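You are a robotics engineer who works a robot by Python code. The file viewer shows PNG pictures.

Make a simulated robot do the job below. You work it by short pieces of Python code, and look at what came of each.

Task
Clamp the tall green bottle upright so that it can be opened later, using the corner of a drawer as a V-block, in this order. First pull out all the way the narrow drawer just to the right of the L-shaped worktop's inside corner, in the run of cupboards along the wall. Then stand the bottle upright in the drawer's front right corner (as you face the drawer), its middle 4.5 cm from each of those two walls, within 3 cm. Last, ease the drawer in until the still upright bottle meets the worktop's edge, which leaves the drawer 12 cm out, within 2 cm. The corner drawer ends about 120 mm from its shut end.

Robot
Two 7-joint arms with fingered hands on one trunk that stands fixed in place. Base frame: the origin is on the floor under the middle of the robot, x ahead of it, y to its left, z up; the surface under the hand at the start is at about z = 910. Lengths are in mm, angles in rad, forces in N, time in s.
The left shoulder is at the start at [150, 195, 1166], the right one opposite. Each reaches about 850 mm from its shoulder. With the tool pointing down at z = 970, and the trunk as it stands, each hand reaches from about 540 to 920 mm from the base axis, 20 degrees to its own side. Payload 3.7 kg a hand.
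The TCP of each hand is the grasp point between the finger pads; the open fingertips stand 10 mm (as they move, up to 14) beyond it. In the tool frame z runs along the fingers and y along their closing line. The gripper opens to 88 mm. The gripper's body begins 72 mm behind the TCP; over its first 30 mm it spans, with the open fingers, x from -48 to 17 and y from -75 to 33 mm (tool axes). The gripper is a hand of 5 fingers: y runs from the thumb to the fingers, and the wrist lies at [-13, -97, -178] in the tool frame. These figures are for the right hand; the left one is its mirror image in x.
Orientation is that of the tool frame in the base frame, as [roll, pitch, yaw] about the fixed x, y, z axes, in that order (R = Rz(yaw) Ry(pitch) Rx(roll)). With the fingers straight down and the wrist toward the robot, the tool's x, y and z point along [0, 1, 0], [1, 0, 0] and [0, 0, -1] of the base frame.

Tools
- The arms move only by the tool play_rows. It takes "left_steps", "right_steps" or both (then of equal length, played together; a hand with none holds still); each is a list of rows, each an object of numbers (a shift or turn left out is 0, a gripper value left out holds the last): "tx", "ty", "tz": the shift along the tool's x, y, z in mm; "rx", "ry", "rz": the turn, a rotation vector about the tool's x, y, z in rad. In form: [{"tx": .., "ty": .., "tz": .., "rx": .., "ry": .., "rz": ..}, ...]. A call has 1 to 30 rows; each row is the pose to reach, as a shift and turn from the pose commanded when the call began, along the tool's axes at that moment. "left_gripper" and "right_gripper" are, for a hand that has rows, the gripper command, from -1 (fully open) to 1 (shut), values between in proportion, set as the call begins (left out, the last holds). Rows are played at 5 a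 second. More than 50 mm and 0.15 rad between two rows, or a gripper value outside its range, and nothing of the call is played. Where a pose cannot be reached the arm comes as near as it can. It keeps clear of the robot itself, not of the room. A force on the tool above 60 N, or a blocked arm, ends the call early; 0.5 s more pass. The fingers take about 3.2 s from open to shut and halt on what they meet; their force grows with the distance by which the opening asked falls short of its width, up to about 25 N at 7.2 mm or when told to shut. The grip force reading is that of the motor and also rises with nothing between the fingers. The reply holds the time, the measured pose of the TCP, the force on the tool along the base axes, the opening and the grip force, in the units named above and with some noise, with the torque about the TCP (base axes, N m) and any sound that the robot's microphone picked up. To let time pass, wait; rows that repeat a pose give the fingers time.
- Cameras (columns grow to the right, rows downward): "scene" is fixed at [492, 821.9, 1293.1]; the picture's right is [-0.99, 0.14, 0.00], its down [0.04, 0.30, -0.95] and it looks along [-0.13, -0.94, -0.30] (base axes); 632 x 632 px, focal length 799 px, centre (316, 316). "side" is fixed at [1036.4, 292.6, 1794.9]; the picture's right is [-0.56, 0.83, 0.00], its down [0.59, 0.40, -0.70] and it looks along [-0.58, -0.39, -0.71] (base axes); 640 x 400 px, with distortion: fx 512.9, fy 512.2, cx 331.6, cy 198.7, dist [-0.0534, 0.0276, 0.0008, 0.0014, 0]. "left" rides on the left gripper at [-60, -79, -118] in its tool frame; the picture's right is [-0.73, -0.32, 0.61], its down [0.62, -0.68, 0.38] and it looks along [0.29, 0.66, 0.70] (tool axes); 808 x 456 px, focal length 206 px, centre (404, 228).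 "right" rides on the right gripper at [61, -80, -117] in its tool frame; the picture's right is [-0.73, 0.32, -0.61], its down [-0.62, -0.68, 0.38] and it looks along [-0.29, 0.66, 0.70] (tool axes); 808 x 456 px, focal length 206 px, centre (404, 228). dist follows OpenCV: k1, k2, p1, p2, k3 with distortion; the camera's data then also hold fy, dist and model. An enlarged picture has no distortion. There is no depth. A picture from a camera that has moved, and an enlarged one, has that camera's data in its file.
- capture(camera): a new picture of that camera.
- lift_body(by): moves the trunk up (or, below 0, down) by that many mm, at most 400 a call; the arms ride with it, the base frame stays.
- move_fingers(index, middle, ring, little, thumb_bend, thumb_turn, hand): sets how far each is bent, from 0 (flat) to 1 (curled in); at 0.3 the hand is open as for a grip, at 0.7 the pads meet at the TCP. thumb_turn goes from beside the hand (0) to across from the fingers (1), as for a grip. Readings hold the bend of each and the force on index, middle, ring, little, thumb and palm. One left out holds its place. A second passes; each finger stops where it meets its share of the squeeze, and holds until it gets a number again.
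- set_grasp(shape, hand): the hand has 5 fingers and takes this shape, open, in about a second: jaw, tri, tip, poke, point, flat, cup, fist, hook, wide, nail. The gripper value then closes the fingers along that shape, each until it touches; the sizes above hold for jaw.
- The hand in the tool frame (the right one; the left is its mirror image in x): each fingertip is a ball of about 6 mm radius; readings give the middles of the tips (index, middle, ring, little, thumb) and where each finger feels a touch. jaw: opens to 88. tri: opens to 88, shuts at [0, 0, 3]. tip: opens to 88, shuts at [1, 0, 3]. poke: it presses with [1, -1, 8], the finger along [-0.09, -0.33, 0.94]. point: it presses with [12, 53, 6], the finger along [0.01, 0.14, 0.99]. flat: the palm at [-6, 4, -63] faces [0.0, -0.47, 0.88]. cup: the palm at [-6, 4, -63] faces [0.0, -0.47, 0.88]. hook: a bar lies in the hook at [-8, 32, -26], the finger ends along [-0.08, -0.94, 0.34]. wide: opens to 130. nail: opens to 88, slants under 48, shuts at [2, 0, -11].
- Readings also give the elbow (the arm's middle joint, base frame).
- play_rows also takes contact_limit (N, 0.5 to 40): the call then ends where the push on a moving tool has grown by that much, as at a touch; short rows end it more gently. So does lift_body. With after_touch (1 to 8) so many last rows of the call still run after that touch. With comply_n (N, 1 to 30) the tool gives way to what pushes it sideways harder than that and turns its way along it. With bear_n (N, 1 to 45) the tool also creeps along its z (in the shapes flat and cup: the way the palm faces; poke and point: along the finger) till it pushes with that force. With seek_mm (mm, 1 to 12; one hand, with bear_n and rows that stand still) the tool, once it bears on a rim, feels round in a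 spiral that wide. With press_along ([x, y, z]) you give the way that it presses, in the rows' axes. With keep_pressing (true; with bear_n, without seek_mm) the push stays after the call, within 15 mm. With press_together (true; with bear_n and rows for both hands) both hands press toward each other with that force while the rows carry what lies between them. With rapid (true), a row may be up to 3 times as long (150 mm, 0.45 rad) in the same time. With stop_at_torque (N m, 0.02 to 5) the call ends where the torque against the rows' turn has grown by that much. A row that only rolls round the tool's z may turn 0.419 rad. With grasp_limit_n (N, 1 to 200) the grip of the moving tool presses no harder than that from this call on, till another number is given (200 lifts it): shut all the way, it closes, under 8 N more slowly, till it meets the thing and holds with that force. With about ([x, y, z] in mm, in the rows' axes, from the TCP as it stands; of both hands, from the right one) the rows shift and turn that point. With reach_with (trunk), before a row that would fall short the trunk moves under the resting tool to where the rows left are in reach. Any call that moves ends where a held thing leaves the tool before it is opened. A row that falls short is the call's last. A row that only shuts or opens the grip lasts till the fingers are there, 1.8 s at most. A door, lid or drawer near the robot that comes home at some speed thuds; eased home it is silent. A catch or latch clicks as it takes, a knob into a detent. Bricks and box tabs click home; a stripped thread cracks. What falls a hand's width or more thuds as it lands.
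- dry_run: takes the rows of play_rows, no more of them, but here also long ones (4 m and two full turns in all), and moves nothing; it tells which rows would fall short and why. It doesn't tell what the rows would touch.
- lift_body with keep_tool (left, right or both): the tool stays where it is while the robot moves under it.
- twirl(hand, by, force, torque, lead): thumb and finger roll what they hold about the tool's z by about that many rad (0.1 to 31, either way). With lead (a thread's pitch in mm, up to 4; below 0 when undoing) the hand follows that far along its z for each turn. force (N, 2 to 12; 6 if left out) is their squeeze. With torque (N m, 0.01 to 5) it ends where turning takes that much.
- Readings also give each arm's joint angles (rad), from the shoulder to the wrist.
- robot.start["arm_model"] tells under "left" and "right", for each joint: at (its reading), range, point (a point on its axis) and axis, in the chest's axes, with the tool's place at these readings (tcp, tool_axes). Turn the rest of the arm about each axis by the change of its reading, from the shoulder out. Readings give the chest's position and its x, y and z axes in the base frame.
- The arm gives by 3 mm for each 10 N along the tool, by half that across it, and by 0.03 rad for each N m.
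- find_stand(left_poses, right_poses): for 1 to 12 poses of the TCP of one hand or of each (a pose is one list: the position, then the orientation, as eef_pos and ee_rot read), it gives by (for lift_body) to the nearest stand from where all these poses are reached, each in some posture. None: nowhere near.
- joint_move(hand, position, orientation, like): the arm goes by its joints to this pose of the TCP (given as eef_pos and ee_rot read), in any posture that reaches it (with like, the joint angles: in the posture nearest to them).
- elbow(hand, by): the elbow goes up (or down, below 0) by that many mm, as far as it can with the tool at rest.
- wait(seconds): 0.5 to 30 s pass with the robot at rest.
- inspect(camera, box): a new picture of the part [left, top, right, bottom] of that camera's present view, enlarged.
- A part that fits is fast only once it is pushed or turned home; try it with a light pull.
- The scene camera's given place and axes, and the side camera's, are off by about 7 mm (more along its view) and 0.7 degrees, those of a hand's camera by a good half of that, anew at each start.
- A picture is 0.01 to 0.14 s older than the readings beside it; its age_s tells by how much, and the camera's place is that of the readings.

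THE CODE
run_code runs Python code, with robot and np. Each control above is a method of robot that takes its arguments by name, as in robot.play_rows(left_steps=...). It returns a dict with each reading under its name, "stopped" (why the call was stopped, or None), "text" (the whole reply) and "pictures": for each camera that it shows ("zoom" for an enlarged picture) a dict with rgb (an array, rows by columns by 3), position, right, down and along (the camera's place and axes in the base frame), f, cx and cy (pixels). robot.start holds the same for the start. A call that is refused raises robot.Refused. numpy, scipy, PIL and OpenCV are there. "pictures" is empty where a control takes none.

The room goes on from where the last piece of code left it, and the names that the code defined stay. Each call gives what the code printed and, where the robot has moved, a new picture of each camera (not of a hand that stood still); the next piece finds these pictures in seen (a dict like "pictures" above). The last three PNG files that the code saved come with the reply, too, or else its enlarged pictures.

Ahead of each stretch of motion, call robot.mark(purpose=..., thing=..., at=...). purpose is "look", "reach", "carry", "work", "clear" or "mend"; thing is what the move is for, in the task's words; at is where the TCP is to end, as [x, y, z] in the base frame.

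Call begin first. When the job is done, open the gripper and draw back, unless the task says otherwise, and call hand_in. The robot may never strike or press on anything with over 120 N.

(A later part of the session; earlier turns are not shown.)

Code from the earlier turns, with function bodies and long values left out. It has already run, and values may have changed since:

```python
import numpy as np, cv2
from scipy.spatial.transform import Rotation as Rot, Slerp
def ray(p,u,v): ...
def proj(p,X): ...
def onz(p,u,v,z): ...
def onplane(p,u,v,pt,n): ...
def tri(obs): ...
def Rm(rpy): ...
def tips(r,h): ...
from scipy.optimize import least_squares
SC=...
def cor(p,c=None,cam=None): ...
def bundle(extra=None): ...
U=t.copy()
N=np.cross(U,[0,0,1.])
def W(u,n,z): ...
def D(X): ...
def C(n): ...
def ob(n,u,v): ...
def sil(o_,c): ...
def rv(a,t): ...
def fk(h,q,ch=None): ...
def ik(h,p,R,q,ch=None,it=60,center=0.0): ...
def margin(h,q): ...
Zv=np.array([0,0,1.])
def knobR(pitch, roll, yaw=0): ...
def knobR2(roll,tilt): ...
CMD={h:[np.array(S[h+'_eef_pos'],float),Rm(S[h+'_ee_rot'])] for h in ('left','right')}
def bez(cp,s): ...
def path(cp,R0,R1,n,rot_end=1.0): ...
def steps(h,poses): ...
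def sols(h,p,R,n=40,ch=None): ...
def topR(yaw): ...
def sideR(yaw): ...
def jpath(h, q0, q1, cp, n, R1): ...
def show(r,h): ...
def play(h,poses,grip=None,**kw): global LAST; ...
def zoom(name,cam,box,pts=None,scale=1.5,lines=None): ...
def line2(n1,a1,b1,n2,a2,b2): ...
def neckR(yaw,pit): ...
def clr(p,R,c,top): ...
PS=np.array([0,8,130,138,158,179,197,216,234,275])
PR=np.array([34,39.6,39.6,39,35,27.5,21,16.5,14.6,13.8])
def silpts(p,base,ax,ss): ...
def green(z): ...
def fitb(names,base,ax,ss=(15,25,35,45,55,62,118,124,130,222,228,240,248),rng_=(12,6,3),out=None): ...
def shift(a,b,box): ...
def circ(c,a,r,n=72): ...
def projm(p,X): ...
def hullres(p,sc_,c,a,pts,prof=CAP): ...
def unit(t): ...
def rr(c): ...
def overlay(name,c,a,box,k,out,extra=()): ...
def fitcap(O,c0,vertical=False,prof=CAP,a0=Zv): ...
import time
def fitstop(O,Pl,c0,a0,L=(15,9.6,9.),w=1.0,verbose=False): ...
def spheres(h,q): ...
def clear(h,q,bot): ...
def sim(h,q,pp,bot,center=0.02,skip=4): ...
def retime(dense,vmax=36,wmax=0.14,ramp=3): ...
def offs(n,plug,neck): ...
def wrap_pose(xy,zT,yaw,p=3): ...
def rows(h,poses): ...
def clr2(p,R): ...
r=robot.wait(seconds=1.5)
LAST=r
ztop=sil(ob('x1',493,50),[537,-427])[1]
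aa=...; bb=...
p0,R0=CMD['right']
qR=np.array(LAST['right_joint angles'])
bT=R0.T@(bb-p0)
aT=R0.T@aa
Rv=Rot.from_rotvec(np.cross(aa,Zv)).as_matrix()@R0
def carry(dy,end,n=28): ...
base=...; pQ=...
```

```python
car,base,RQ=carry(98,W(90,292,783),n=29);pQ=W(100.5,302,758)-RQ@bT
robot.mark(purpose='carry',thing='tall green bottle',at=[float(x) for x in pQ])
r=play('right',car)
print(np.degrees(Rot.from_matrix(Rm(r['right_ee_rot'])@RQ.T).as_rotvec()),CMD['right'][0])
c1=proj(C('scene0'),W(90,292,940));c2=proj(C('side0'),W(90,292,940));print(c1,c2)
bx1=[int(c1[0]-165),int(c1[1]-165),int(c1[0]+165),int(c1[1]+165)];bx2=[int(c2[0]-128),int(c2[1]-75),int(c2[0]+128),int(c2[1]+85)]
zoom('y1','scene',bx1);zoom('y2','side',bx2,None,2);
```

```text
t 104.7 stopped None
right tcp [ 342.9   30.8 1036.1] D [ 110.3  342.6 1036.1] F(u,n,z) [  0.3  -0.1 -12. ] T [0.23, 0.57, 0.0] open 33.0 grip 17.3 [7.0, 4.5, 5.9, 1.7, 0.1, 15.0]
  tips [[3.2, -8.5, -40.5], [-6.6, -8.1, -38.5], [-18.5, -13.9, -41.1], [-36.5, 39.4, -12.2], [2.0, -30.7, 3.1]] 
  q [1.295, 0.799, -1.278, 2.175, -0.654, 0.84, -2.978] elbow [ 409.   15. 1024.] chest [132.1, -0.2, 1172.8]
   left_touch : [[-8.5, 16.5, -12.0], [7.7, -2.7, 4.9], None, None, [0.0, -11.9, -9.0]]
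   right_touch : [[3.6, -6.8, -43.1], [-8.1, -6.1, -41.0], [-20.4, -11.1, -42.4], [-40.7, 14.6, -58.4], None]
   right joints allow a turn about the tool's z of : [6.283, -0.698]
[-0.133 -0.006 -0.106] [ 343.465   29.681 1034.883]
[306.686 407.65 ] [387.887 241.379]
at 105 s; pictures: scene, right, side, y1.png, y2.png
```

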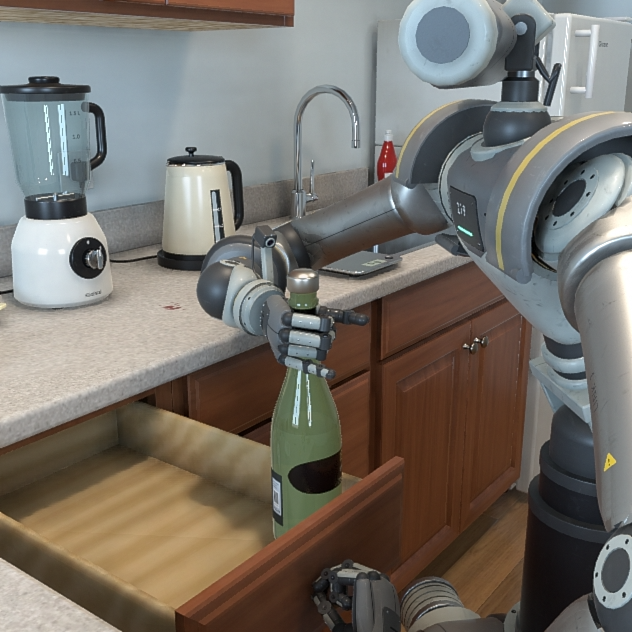

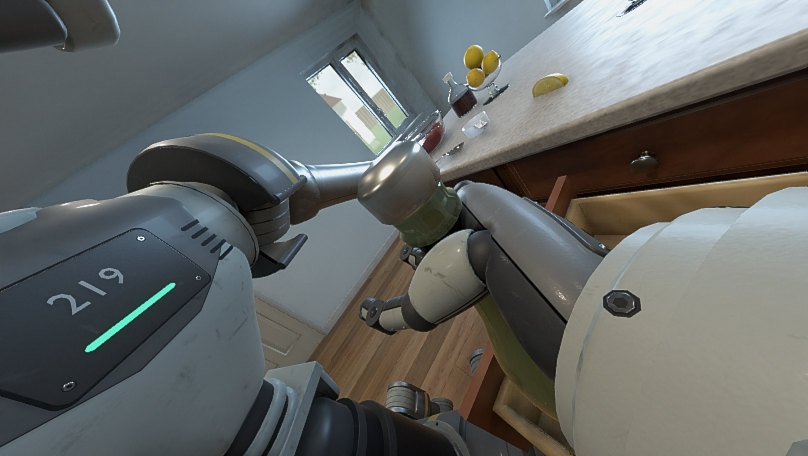

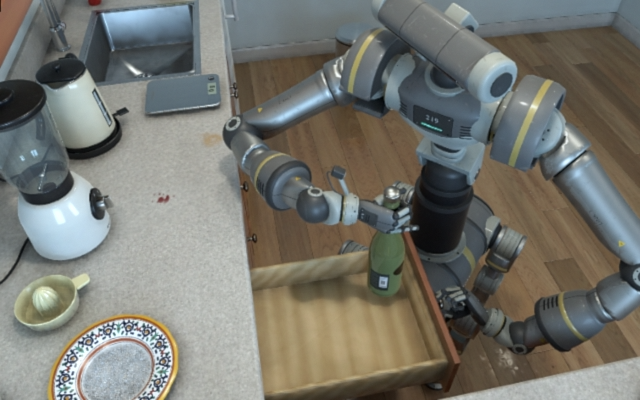

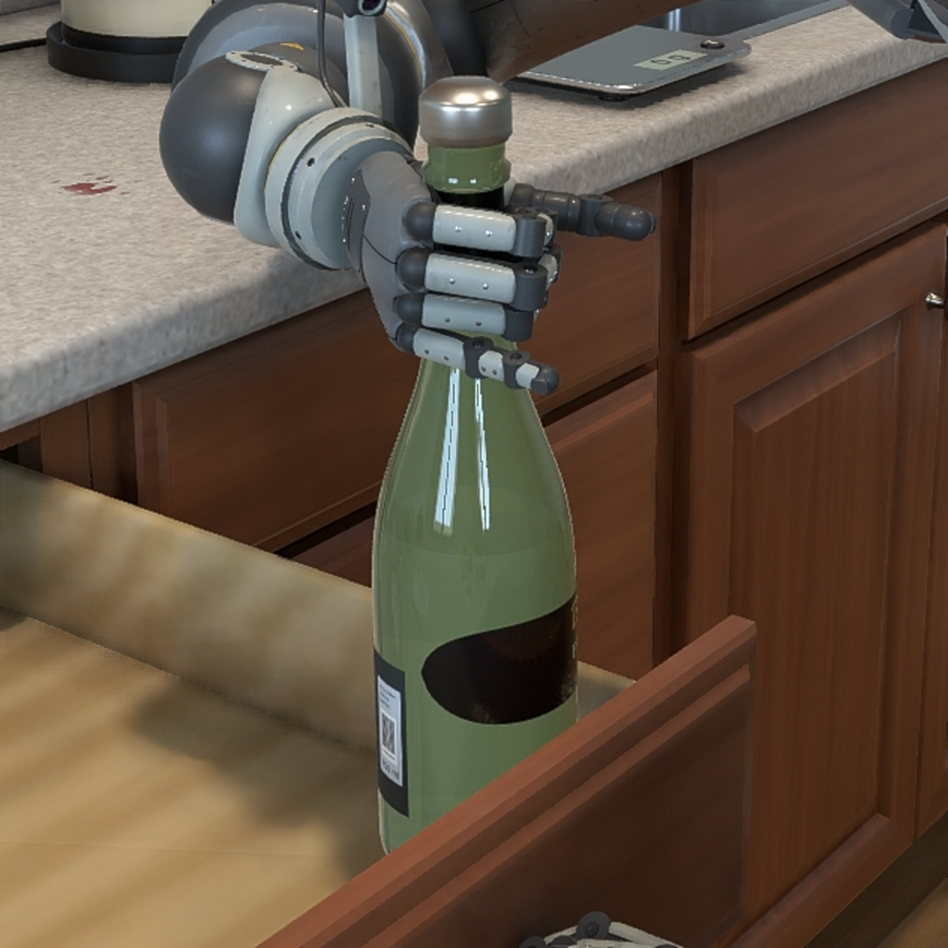

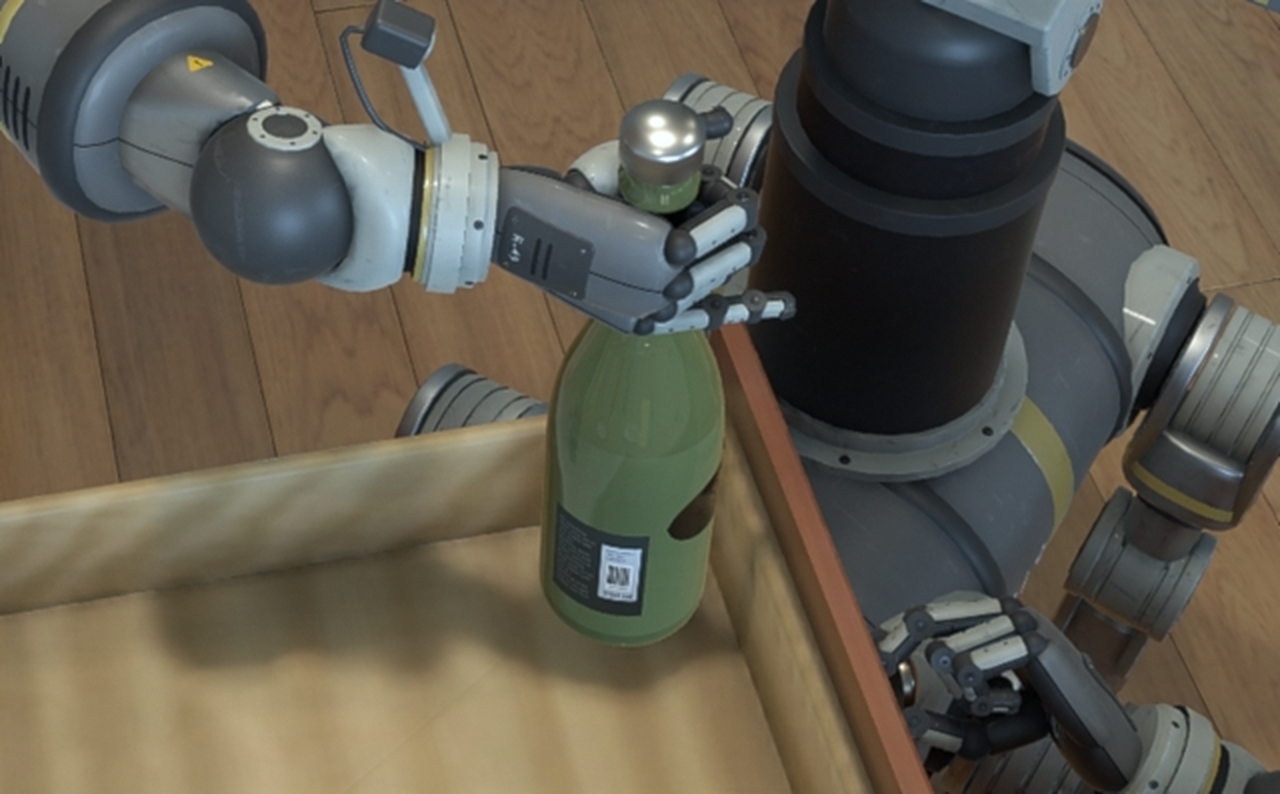

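```python
def fitman(edges,capO,base0,baseO={}):
    base0=np.array(base0,float)
    def f(x):
        b=base0+x[:3];a=unit(x[3:]*.005);r=[]
        for e in edges:
            o,d=ray(*ob(*e));m=np.cross(a,d);m/=np.linalg.norm(m);s=np.linalg.lstsq(np.c_[a,-d],o-b,rcond=None)[0][0]
            r.append(abs((o-b)@m)-np.interp(s,PS,PR))
        return np.concatenate([r]+[hullres(C(n),SC[n],b+a*293.5,a,capO[n]) for n in capO]+[hullres(C(n),SC[n],b,a,baseO[n],[(0,34),(8,39.6),(60,39.6)]) for n in baseO])
    s=least_squares(f,np.zeros(5),loss='soft_l1');b=base0+s.x[:3];a=unit(s.x[3:]*.005)
    print('base D',D(b).round(1),'tilt u,n',np.degrees([a@U,a@N]).round(2),s.fun.round(1));return b,a
bb,aa=fitman([('y1',372,590),('y1',576,570),('y1',375,700),('y1',578,700),('y1',379,815),('y2',548,420),('y2',724,420),('y2',541,560),('y2',708,575)],
 {'y1':[(419,105),(420,135),(511,100),(512,130),(465,75),(467,148)],'y2':[(620,130),(619,160),(704,135),(702,165),(662,99),(660,186)]},W(90,292,783),{'y2':[(625,646),(570,630),(680,630)]})
print('front wall foot',[D(onz(*ob('y2',*q),758.1)).round(1) for q in [(735,635),(790,790)]],'right wall foot',[D(onz(*ob('y2',*q),758.1)).round(1) for q in [(10,613),(530,527)]])
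print('front corner',D(onz(*ob('y1',733,615),867.6)),D(onz(*ob('f2',1207,569),867.6)))
```

```text
base D [ 86.4 294.  780.8] tilt u,n [ 0.77 -1.02] [ 0.1  0.3  0.1  1.  -0.2 -0.  -0.8  0.2  0.4  0.4  0.4 -0.5 -0.2 -0.2  0.2 -0.5 -0.5 -0.3  0.2  1.5 -0.8  0.1  1.1  0.1]
front wall foot [array([ 62.6, 345.8, 758.1]), array([-23.7, 345.6, 758.1])] right wall foot [array([145.9,   1.1, 758.1]), array([144.9, 263.6, 758.1])]
front corner [172.657 358.916 867.6  ] [172.339 358.313 867.6  ]
at 105 s; pictures: none, as the robot has not moved
```

```python
p0,R0=CMD['right'];bT=R0.T@(bb-p0)
RQ=Rot.from_rotvec(np.cross(aa,Zv)).as_matrix()@R0
sl=Slerp([0,1],Rot.from_matrix([R0,RQ]));tg=W(101.3,303,768)
base=[(bb+(tg-bb)*a,sl(a).as_matrix()) for a in (.12,.34,.58,.82,1)]+[(tg-Zv*d,RQ) for d in (3,5.5,7.5,9,10.5,12,13.5,15,16.5,18)]
pp=[(b-R@bT,R) for b,R in base];pQxy=pp[-1][0][:2]
robot.mark(purpose='carry',thing='tall green bottle',at=[float(x) for x in W(101.3,303,758)-RQ@bT])
r=play('right',pp,contact_limit=10)
zoom('y1','scene',[bx1[0]+10,bx1[1]+15,bx1[2]+10,bx1[3]+15]);zoom('y2','side',bx2,None,2);
```

```text
t 107.7 stopped stopped in row 12 (right hand): the force on the tool changed by as much as was asked; the commanded pose now lies on the row's line, as far along as the tool got
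right tcp [ 324.8   31.3 1013.7] D [ 122.7  355.8 1013.7] F(u,n,z) [ 1.8  1.6 -7.3] T [0.22, 0.46, -0.02] open 33.2 grip 17.2 [6.7, 4.7, 6.4, 1.7, 0.4, 15.0]
  tips [[3.2, -8.5, -40.5], [-6.6, -8.1, -38.5], [-19.3, -14.0, -39.3], [-36.8, 41.1, -11.5], [2.0, -30.7, 3.1]] 
  q [1.068, 0.759, -1.094, 2.21, -0.885, 0.922, -2.833] elbow [425.  42. 982.] chest [131.6, -0.2, 1173.0]
   left_touch : [[-8.6, 16.6, -12.2], [7.3, -2.3, 4.4], None, None, [0.4, -10.8, -8.9]]
   right_touch : [[3.2, -7.0, -43.4], [-8.3, -5.6, -41.6], [-20.9, -10.7, -42.1], [-40.0, 15.4, -57.2], None]
   right joints allow a turn about the tool's z of : [6.283, -0.524]
   stopped in row 12 (right hand) : the force on the tool changed by as much as was asked; the commanded pose now lies on the row's line, as far along as the tool got
at 108 s; pictures: scene, right, side, y1.png, y2.png
```

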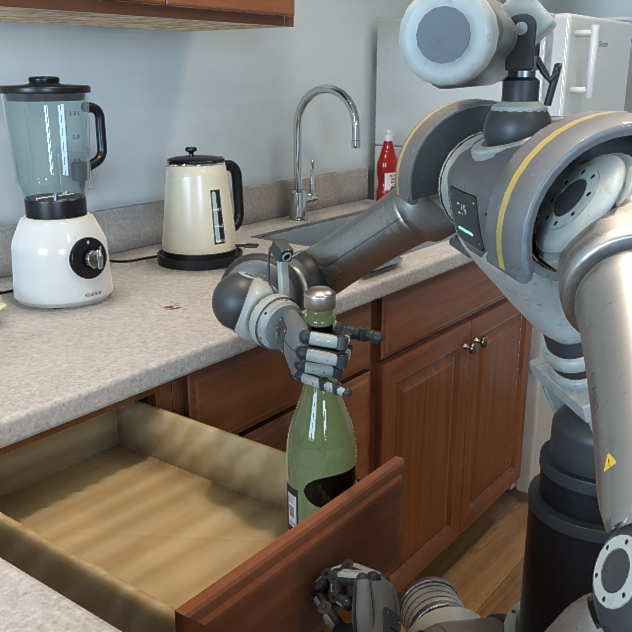

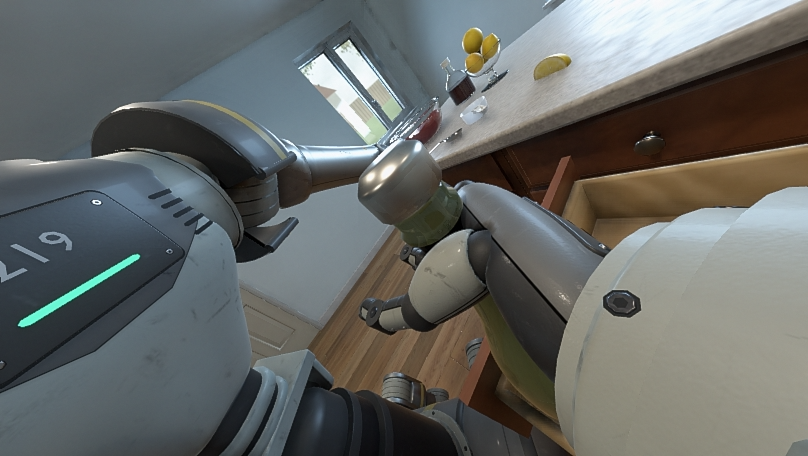

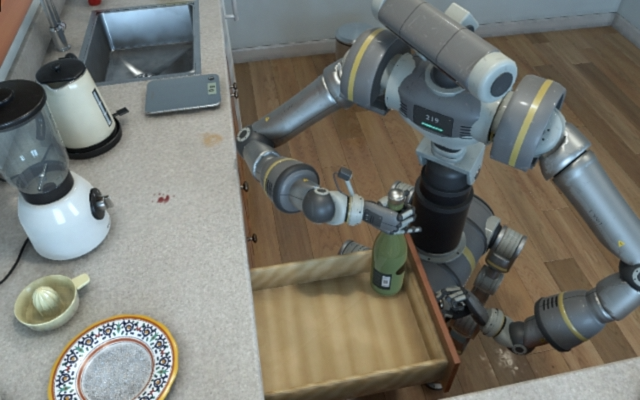

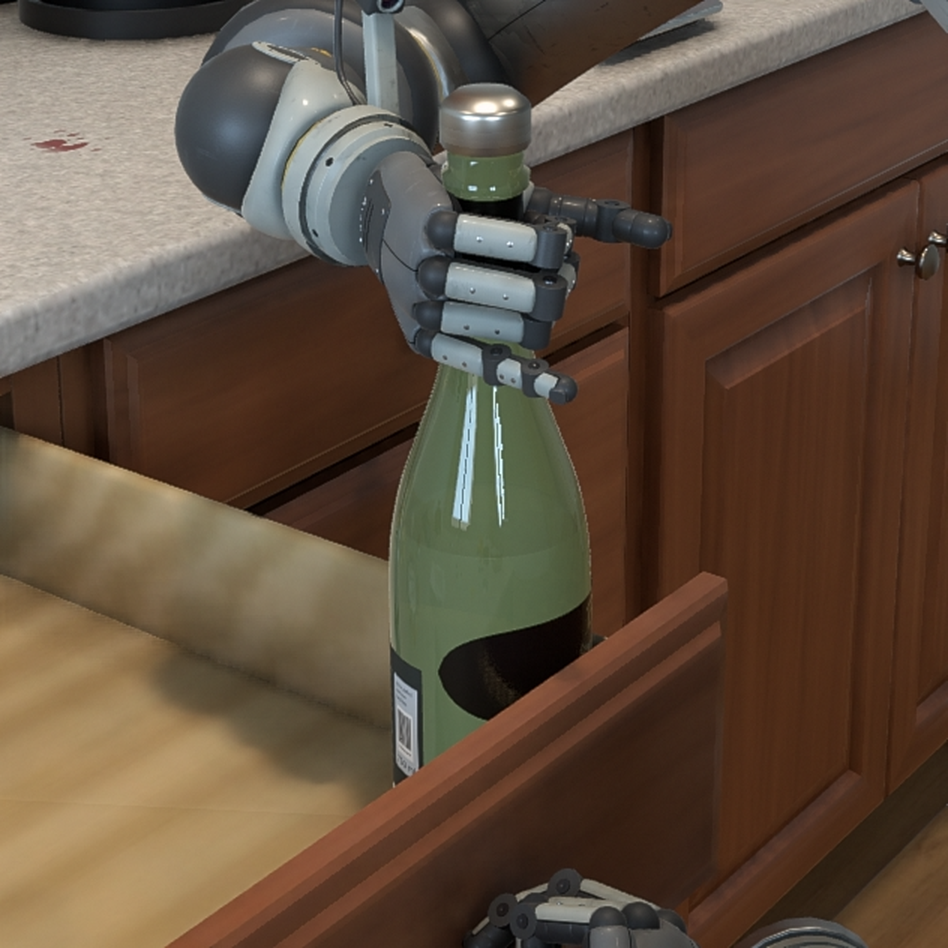

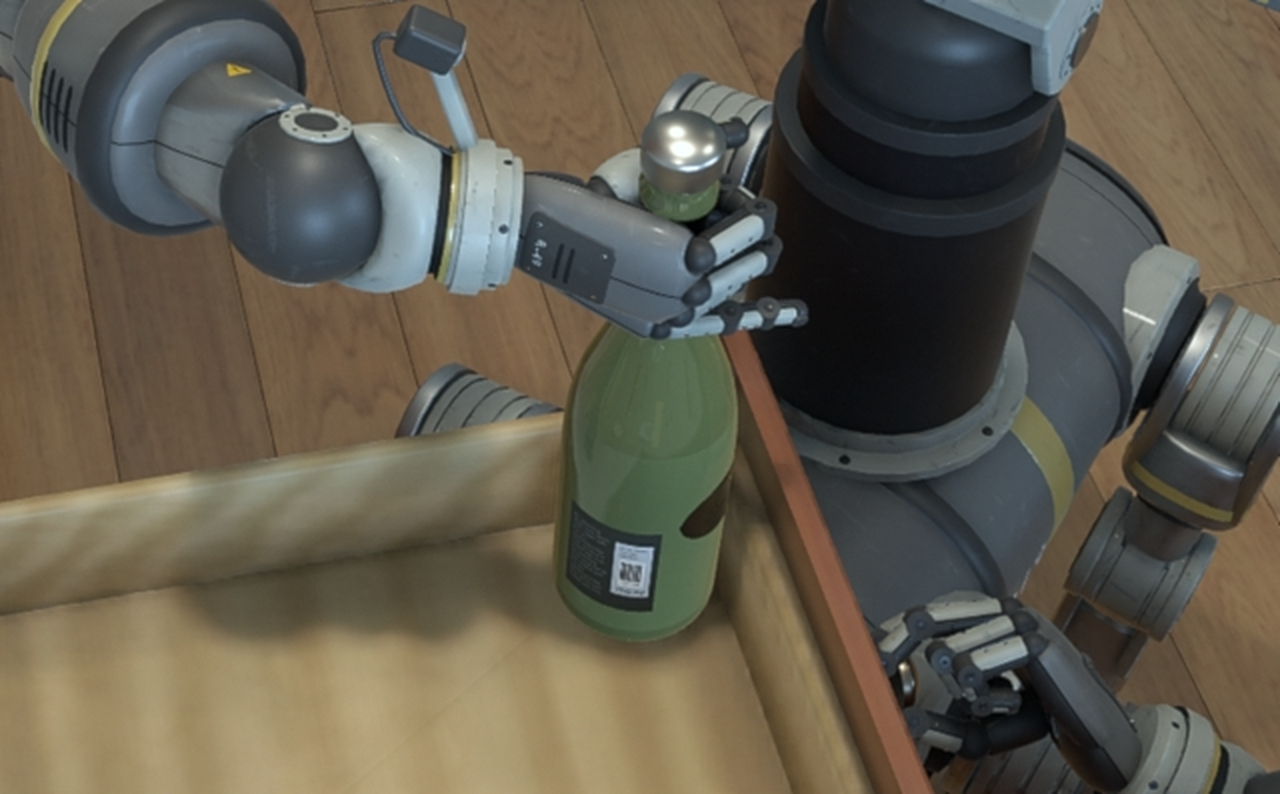

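```python
bb,aa=fitman([('y1',389,570),('y1',590,560),('y1',390,680),('y1',592,630),('y1',393,770),('y2',563,420),('y2',738,420),('y2',554,555),('y2',717,570)],
 {'y1':[(439,115),(439,143),(531,108),(531,138),(485,83),(486,156)],'y2':[(641,142),(639,170),(725,147),(723,175),(684,109),(681,195)]},W(101,303,758),{'y2':[(635,642),(580,622),(690,624)]})
d=D(bb);print('to walls',144.3-d[0],345.6-d[1])
if abs(d[2]-758)<3.5 and 39<144.3-d[0]<50 and 39<345.6-d[1]<50:
    CMD['right']=[np.r_[pQxy,LAST['right_eef_pos'][2]-1],RQ];p0=CMD['right'][0].copy()
    r=play('right',[(p0-Zv*k,RQ) for k in (0.9,1.8)])
    if r['right_ft_force'][2]>-5:
        robot.mark(purpose='clear',thing='tall green bottle',at=[440.,-190.,1180.])
        r=play('right',[tuple(CMD['right'])],grip=-0.9)
    zoom('y1','scene',[bx1[0]+10,bx1[1]+15,bx1[2]+10,bx1[3]+15]);zoom('y2','side',bx2,None,2);
```

```text
base D [100.6 304.6 761.1] tilt u,n [ 0.21 -0.43] [-0.2  0.   0.3  1.  -0.2  0.4 -0.  -0.1  0.2  0.3  0.7 -0.2 -0.2 -0.5 -0.1 -0.1  0.2  0.1  0.8  1.8 -0.8  0.6  0.5 -0.4]
to walls 43.71837741870054 41.035624492959926
t 108.4 stopped None
right tcp [ 324.6   31.  1013.3] D [ 123.   355.8 1013.3] F(u,n,z) [ 0.6  0.8 -1.3] T [0.01, 0.18, -0.02] open 33.2 grip 17.4 [6.8, 4.8, 6.6, 1.7, 0.2, 15.1]
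  tips [[3.2, -8.5, -40.5], [-6.6, -8.1, -38.5], [-19.3, -14.0, -39.3], [-36.8, 41.1, -11.5], [2.0, -30.7, 3.1]] 
  q [1.066, 0.759, -1.093, 2.208, -0.885, 0.923, -2.838] elbow [427.  43. 980.] chest [131.7, -0.5, 1173.2]
   left_touch : [[-8.7, 15.6, -11.7], [6.5, -1.4, 5.0], None, None, [-0.1, -10.8, -8.8]]
   right_touch : [[3.1, -6.9, -42.8], [-8.4, -5.9, -41.1], [-20.2, -11.2, -42.4], [-40.7, 15.5, -57.0], None]
   right joints allow a turn about the tool's z of : [6.283, -0.524]
t 110.2 stopped None
right tcp [ 325.3   30.5 1010.4] D [ 122.9  354.9 1010.4] F(u,n,z) [-1.   0.3  0.7] T [0.0, -0.04, 0.04] open 81.2 grip 0.1 [0.1, 0.0, 0.0, 0.1, 0.0, 0.6]
  tips [[4.3, 46.8, 2.0], [-8.9, 46.7, 3.6], [-23.2, 48.3, 0.2], [-36.0, 46.1, -14.6], [0.2, -50.2, 1.2]] 
  q [1.054, 0.756, -1.091, 2.199, -0.876, 0.927, -2.847] elbow [428.  44. 977.] chest [131.9, -0.5, 1173.1]
   left_mean force : [0.52, -0.2, 0.59]
   left_touch : [[-8.9, 16.6, -11.8], [6.6, -2.5, 4.7], None, None, [-0.5, -10.8, -9.5]]
   right_mean force : [-0.43, 0.51, 1.64]
   right joints allow a turn about the tool's z of : [6.283, -0.524]
at 110 s; pictures: scene, right, side, y1.png, y2.png
```

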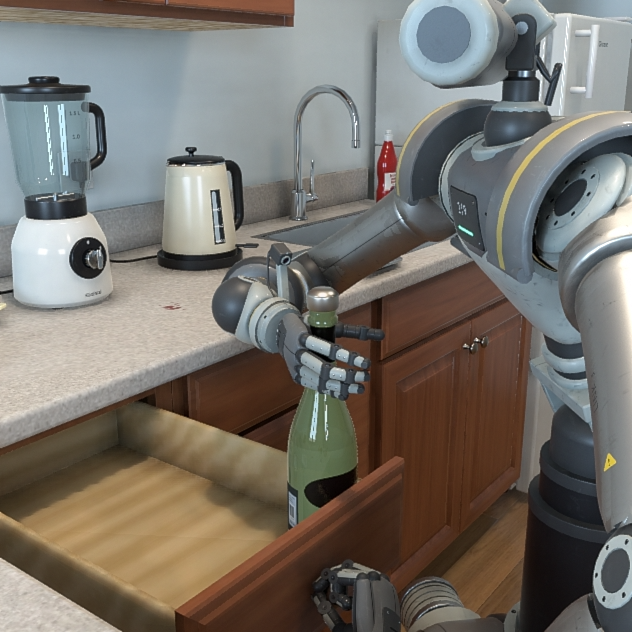

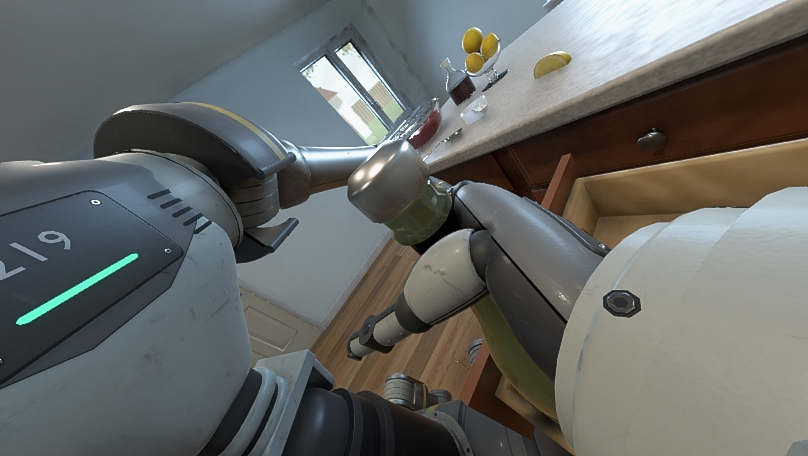

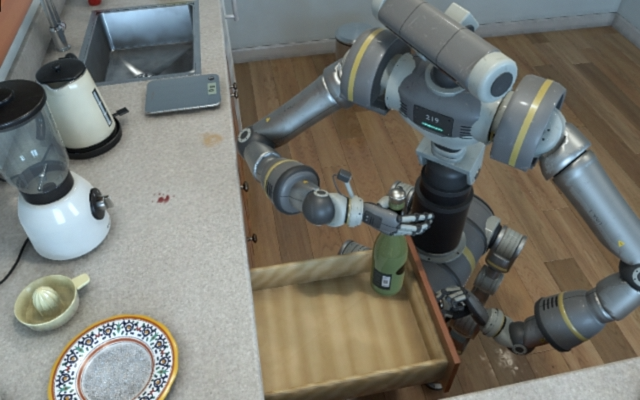

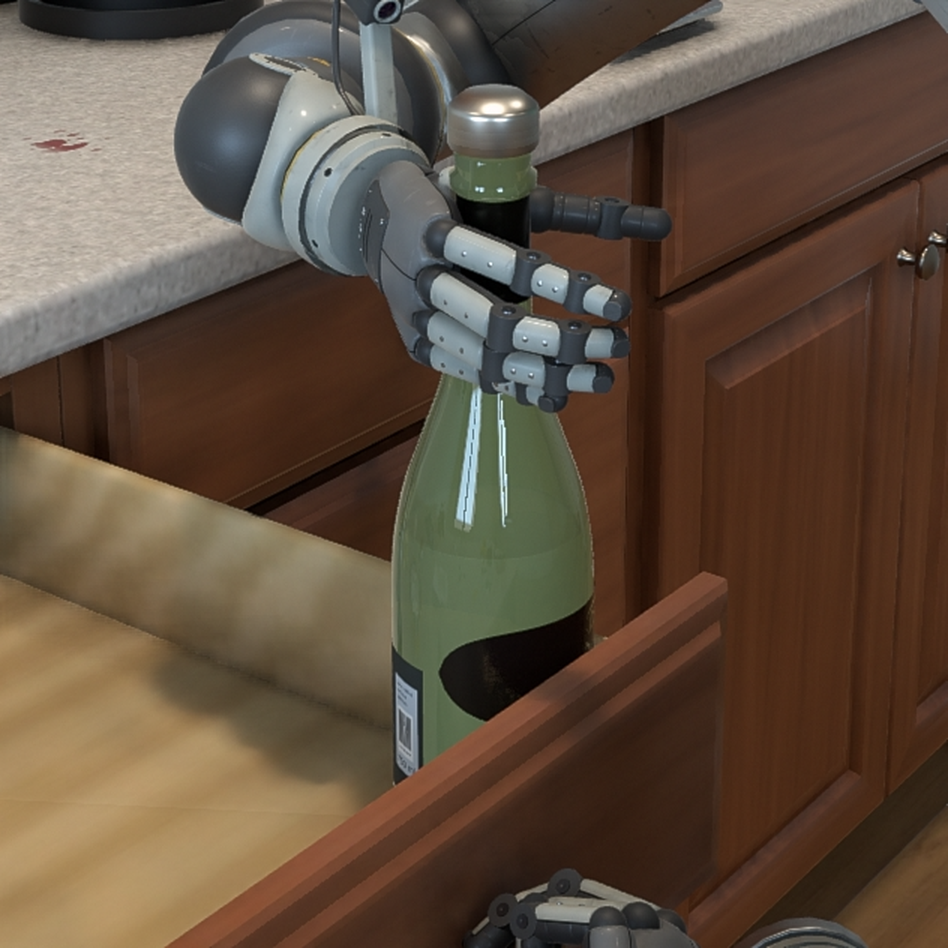

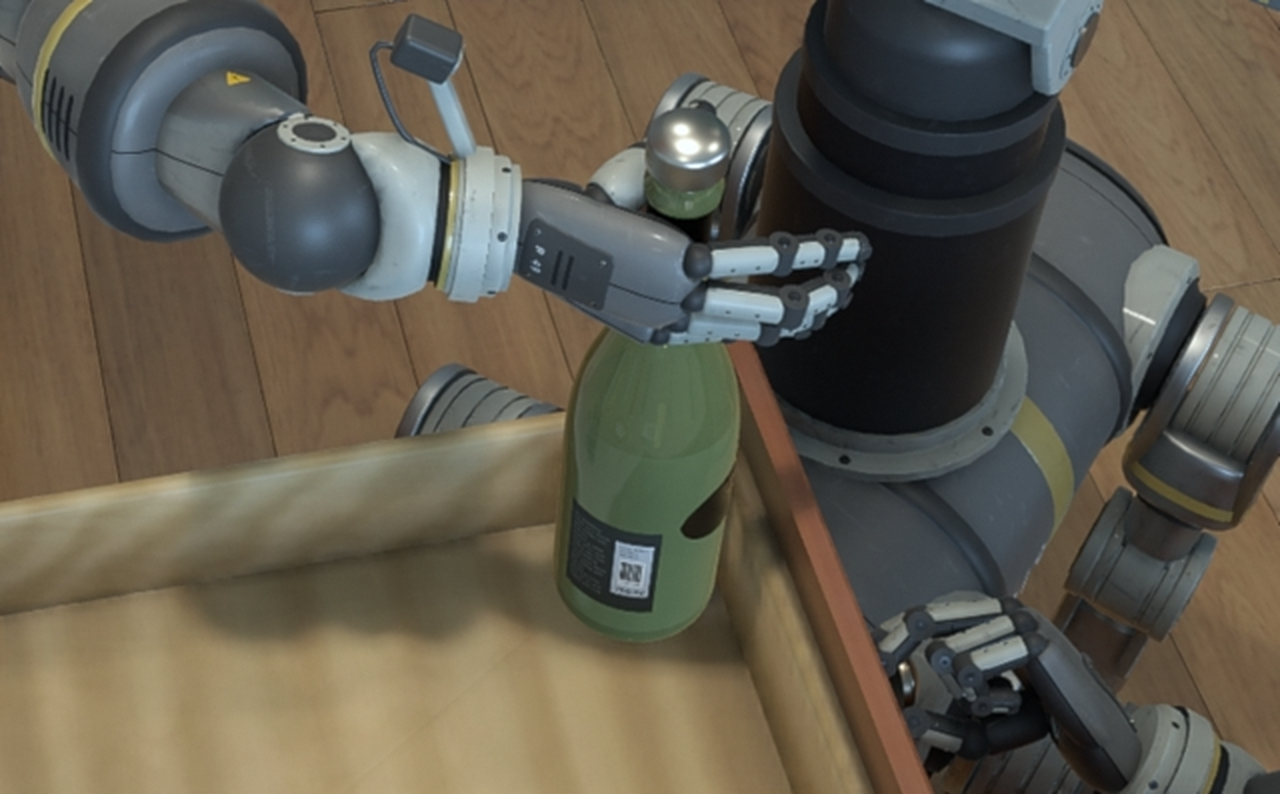

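```python
p0=CMD['right'][0].copy();pE=W(245,30,1190);RE=neckR(112,15)
pp=path([p0,p0-RQ[:,2]*100+RQ[:,1]*6,p0-RQ[:,2]*170+Zv*130,pE],RQ,RE,16)
pp=[(p,Slerp([0,1],Rot.from_matrix([RQ,RE]))((1-np.cos(np.pi*np.clip((i-4)/11,0,1)))/2).as_matrix()) for i,(p,R) in enumerate(pp)]
hand3=np.array([[5,47,3],[-9,47,4],[-23,48,0],[-36,46,-15],[0,-50,1],[0,-44,-20],[3,-36,-43],[9,41,-32],[-24,38,-35],[-38,32,-42],[-41,23,-57],[61,-80,-117]],float)
zz=np.linspace(0,315,64);rr_=np.where(zz>276,17,np.interp(zz,PS,PR))
cl=[round(float(min(np.hypot(np.maximum(np.linalg.norm(x[:2]-bb[:2])-rr_,0),x[2]-760-zz).min() for x in p+hand3@R.T)-6)) for p,R in [(p0,RQ)]+pp]
q2,*rest=sim('right',np.array(LAST['right_joint angles']),pp,np.array([2000,0,0]),skip=0)
way=[clear('right',q2,W(100,n,760))[0] for n in range(30,320,40)]
dr=robot.dry_run(right_steps=rows('right',pp))['text'].split('\n')[0]
print(cl,steps('right',pp),q2.round(2),rest,way,dr)
if dr.startswith('every') and min(cl[3:])>6 and min(way)>40 and rest[2]>20:
    robot.mark(purpose='clear',thing='tall green bottle',at=[float(x) for x in pE])
    r=play('right',pp)
    zoom('y1','scene',[bx1[0]+10,bx1[1]+15,bx1[2]+10,bx1[3]+15]);zoom('y2','side',bx2,None,2);show(r,'left');print(D(CMD['left'][0]))
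```

```text
[0, 2, 10, 20, 25, 27, 41, 63, 96, 133, 171, 207, 239, 266, 287, 300, 304] (np.float64(42.112105833603074), 0.1160803543165476) [ 0.19  1.33  0.54  1.92 -0.54  1.21 -2.73] [np.float64(0.0), 1597, 32, np.float64(0.11)] [144, 149, 160, 179, 203, 230, 260, 293] every row is in reach
t 114.8 stopped None
right tcp [ 468.5 -284.2 1190.6] D [ 245.1   31.5 1190.6] F(u,n,z) [ 0.2 -0.2  1. ] T [-0.04, -0.03, 0.02] open 81.2 grip 0.0 [0.1, 0.0, 0.1, 0.0, 0.1, 0.0]
  tips [[4.3, 46.8, 2.0], [-8.9, 46.7, 3.6], [-23.2, 48.3, 0.2], [-36.1, 47.5, -16.4], [0.2, -48.3, 1.8]] 
  q [0.693, 0.902, 0.447, 1.923, -0.942, 1.55, -2.353] elbow [530.  64. 992.] chest [131.4, -0.5, 1173.7]
   left_touch : [[-9.0, 16.2, -12.5], [7.2, -2.8, 4.4], None, None, [0.1, -11.4, -8.5]]
   right joints allow a turn about the tool's z of : [1.571, -1.047]
t 114.8 stopped None
left tcp [393.1 142.9 798.9] D [ -4.6 386.1 798.9] F(u,n,z) [-1.1  0.4  0. ] T [-0.14, -0.04, -0.03] open 5.0 grip 32.0 [21.5, 15.5, 0.0, 0.1, 27.9, 0.1]
  tips [[-7.7, 10.1, 2.0], [8.4, -1.2, 0.2], [20.7, -4.6, -55.2], [29.9, -8.1, -55.7], [-0.4, -9.3, -0.3]] 
  q [0.944, 1.112, -1.773, 1.707, 0.393, 1.234, -0.7] elbow [-137.  729. 1021.] chest [131.4, -0.5, 1173.7]
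   left_touch : [[-9.0, 16.2, -12.5], [7.2, -2.8, 4.4], None, None, [0.1, -11.4, -8.5]]
   right joints allow a turn about the tool's z of : [1.571, -1.047]
[ -3.5   386.992 799.5  ]
at 115 s; pictures: scene, right, side, y1.png, y2.png
```

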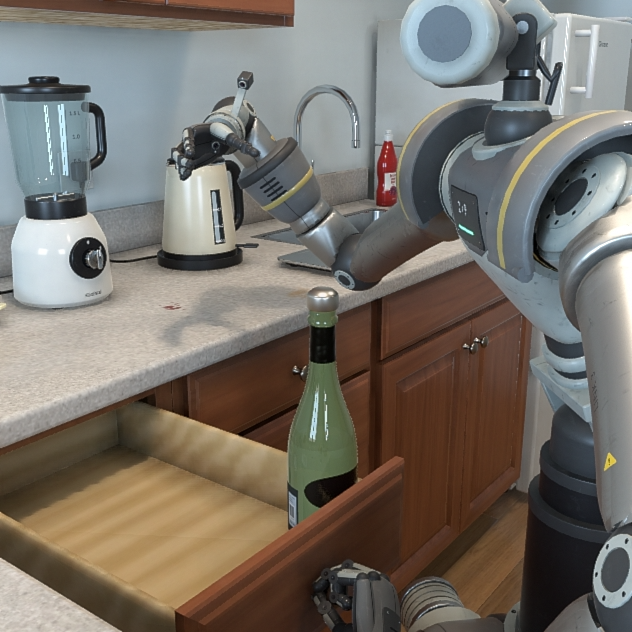

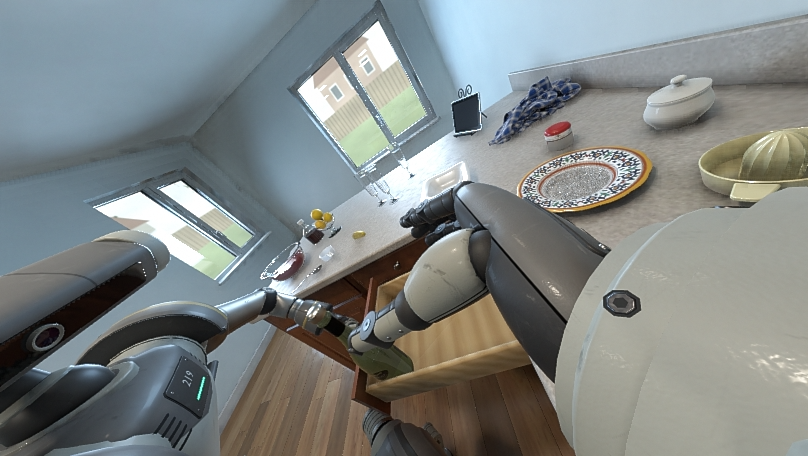

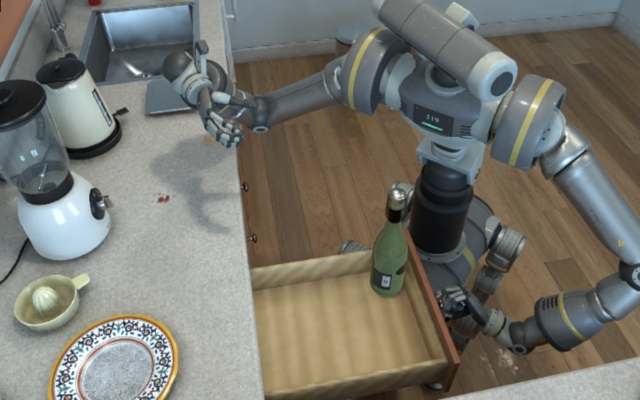

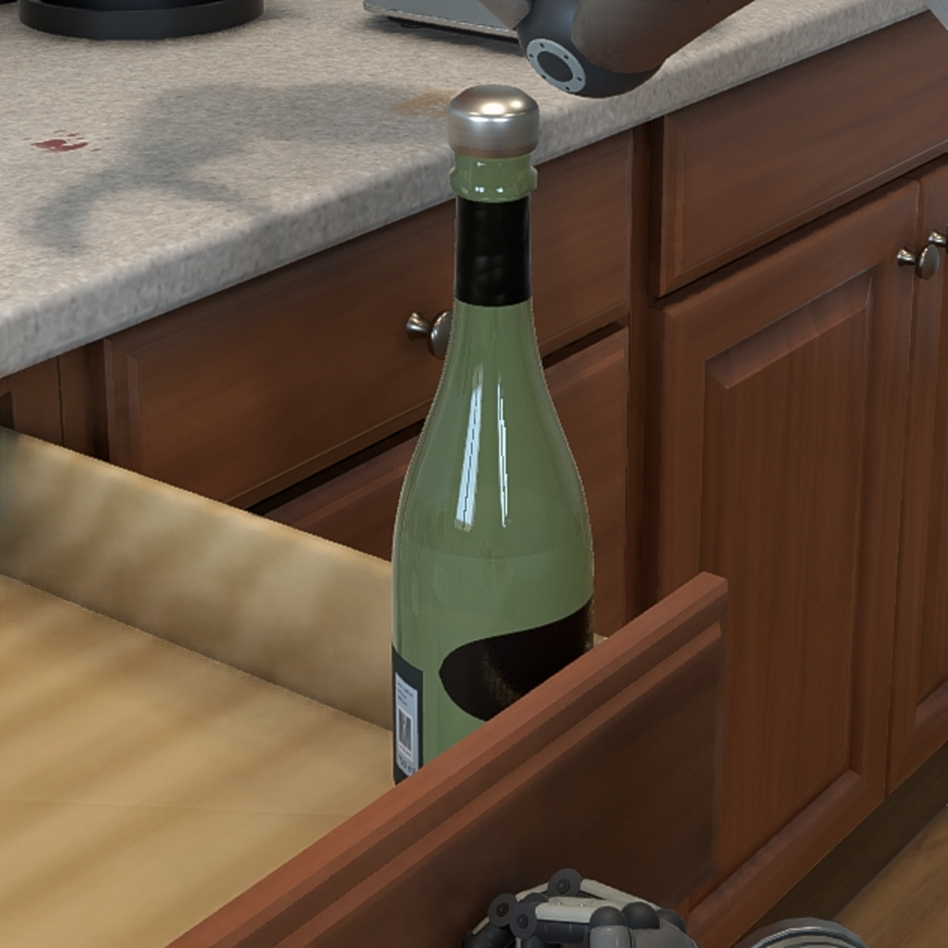

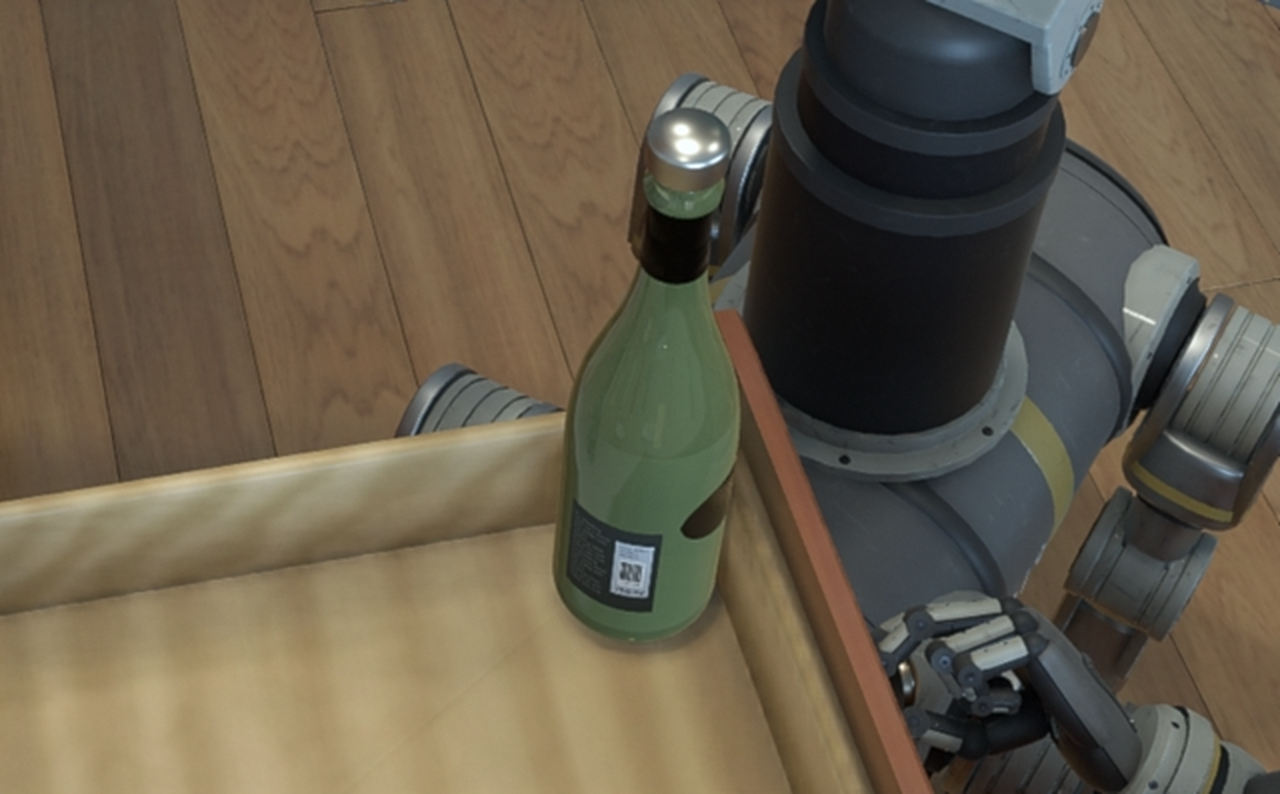

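```python
import inspect as _i
print(D(CMD['left'][0]), D(CMD['right'][0]))
from PIL import Image
for c in ('scene','side','left'):
    r=robot.capture(camera=c)
    Image.fromarray(r['pictures'][c]['rgb']).save(f'now_{c}.png')
print(r['text'])
```

```text
[ -3.5   386.992 799.5  ] [ 245.   30. 1190.]
taken
at 115 s; pictures: now_scene.png, now_side.png, now_left.png
```

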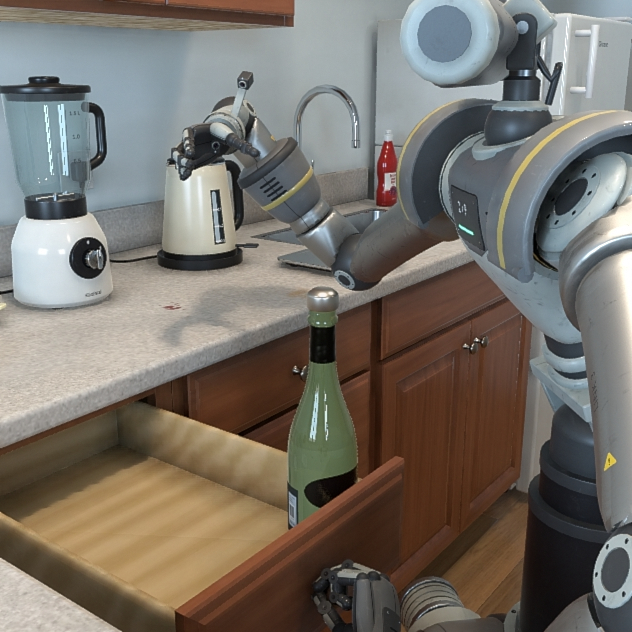

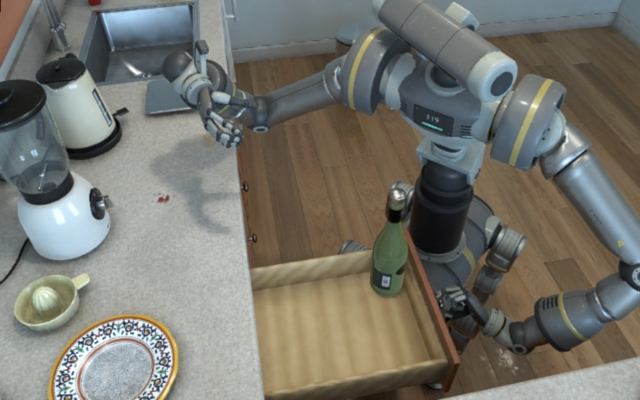

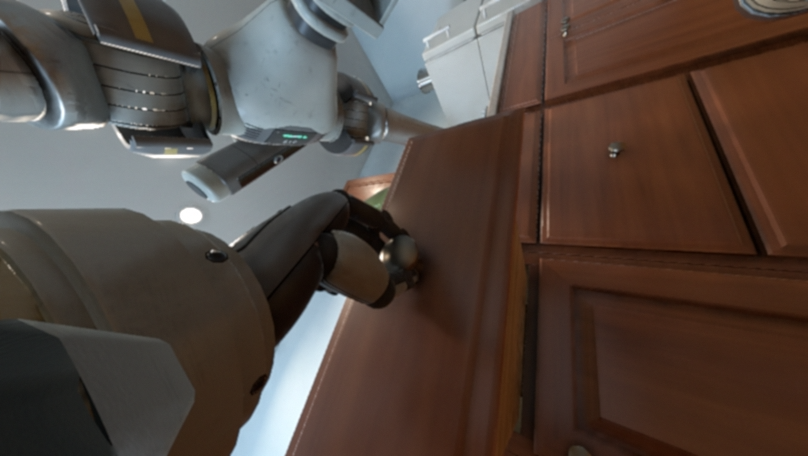

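```python
p0=CMD['left'][0];R0=CMD['left'][1]
ps=path([p0,W(-3.0,133,799.5)],R0,R0,28)
d=robot.dry_run(left_steps=rows('left',ps+[(W(-3,100,799.5),R0)]))
print(d['text'])
```

```text
every row is in reach
left fingertips at the last pose, as now bent (base frame): [[588.0, -69.0, 804.0], [602.0, -57.0, 810.0], [577.0, -8.0, 824.0], [583.0, -2.0, 828.0], [602.0, -55.0, 798.0]]
at 115 s; pictures: scene, side
```

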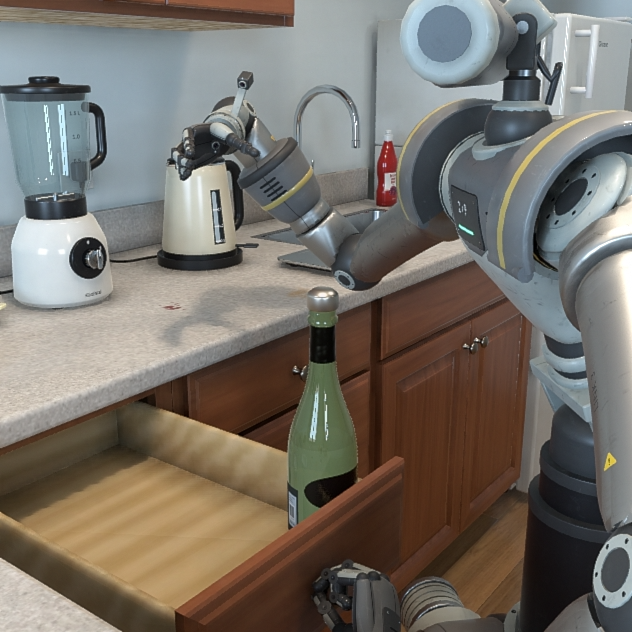

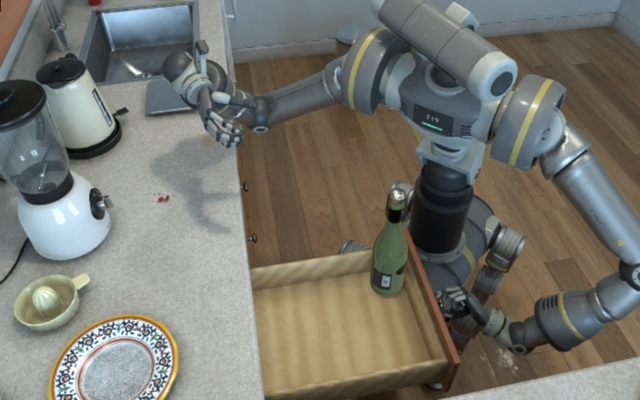

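```python
robot.mark(purpose='work',thing='narrow corner drawer',at=[float(v) for v in W(-3,111,799.5)])
r=play('left',ps)
print(r['text'])
z1=zoom('a1','side',[190,150,400,360],scale=1.2)
z2=zoom('a2','scene',[40,220,340,560],scale=1.2)
```

```text
t 120.8 stopped None
left tcp [571.3 -36.2 800.7] D [ -3.2 133.4 800.7] F(u,n,z) [  1.    2.8 -12.3] T [-0.14, -0.08, -0.04] open 5.0 grip 33.3 [20.1, 11.4, 0.0, 0.1, 34.7, 0.1]
  tips [[-7.7, 10.1, 2.0], [8.4, -1.2, 0.2], [20.7, -4.6, -55.2], [29.9, -8.1, -55.7], [-0.4, -9.3, -0.3]] 
  q [1.152, 0.552, -1.674, 1.302, 0.51, 0.998, -0.499] elbow [-125.  547.  958.] chest [132.1, -0.5, 1173.5]
   left_touch : [[-9.7, 16.3, -12.1], [10.8, -3.6, 7.1], None, None, [0.7, -11.7, -6.4]]
   left joints allow a turn about the tool's z of : [4.712, -3.142]
time: 120.8
left_eef_pos: [571.3, -36.2, 800.7]
left_ee_rot: [1.751, -0.847, 0.538]
left_ft_force: [-2.7, 1.3, -12.3]
left_wrist_torque: [-0.14, -0.08, -0.04]
left_opening: 5.0
left_finger_force: 33.3
left_shape: fingers
left_bend: [0.69, 0.73, 1.0, 1.0, 0.63, 1.0]
left_finger forces: [20.1, 11.4, 0.0, 0.1, 34.7, 0.1]
left_fingertips: [[-7.7, 10.1, 2.0], [8.4, -1.2, 0.2], [20.7, -4.6, -55.2], [29.9, -8.1, -55.7], [-0.4, -9.3, -0.3]]
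left_touch: [[-9.7, 16.3, -12.1], [10.8, -3.6, 7.1], -, -, [0.7, -11.7, -6.4]]
left_joint angles: [1.152, 0.552, -1.674, 1.302, 0.51, 0.998, -0.499]
left_elbow: [364.0, 342.1, 957.5]
right_eef_pos: [468.7, -284.6, 1190.6]
right_ee_rot: [-3.134, -1.308, 1.947]
right_ft_force: [-0.5, 0.0, -0.2]
right_wrist_torque: [0.03, -0.03, 0.0]
right_opening: 81.2
right_finger_force: 0.1
right_shape: jaw
right_bend: [0.32, 0.32, 0.32, 0.32, 0.34, 0.97]
right_finger forces: [0.0, 0.0, 0.1, 0.0, 0.0, 0.0]
right_fingertips: [[4.3, 46.8, 2.0], [-8.9, 46.7, 3.6], [-23.2, 48.3, 0.2], [-36.1, 47.5, -16.4], [0.2, -48.3, 1.8]]
right_joint angles: [0.695, 0.902, 0.447, 1.923, -0.941, 1.552, -2.353]
right_elbow: [244.9, -467.0, 993.2]
left joints allow a turn about the tool's z of: [4.712, -3.142]
trunk travel left (down, up): [-188.0, 228.0]
chest position: [132.1, -0.5, 1173.5]
chest axes: [[0.9416, 0.0, -0.3366], [0.0, 1.0, 0.0], [0.3366, 0.0, 0.9416]]
at 121 s; pictures: scene, left, side, a1.png, a2.png
```

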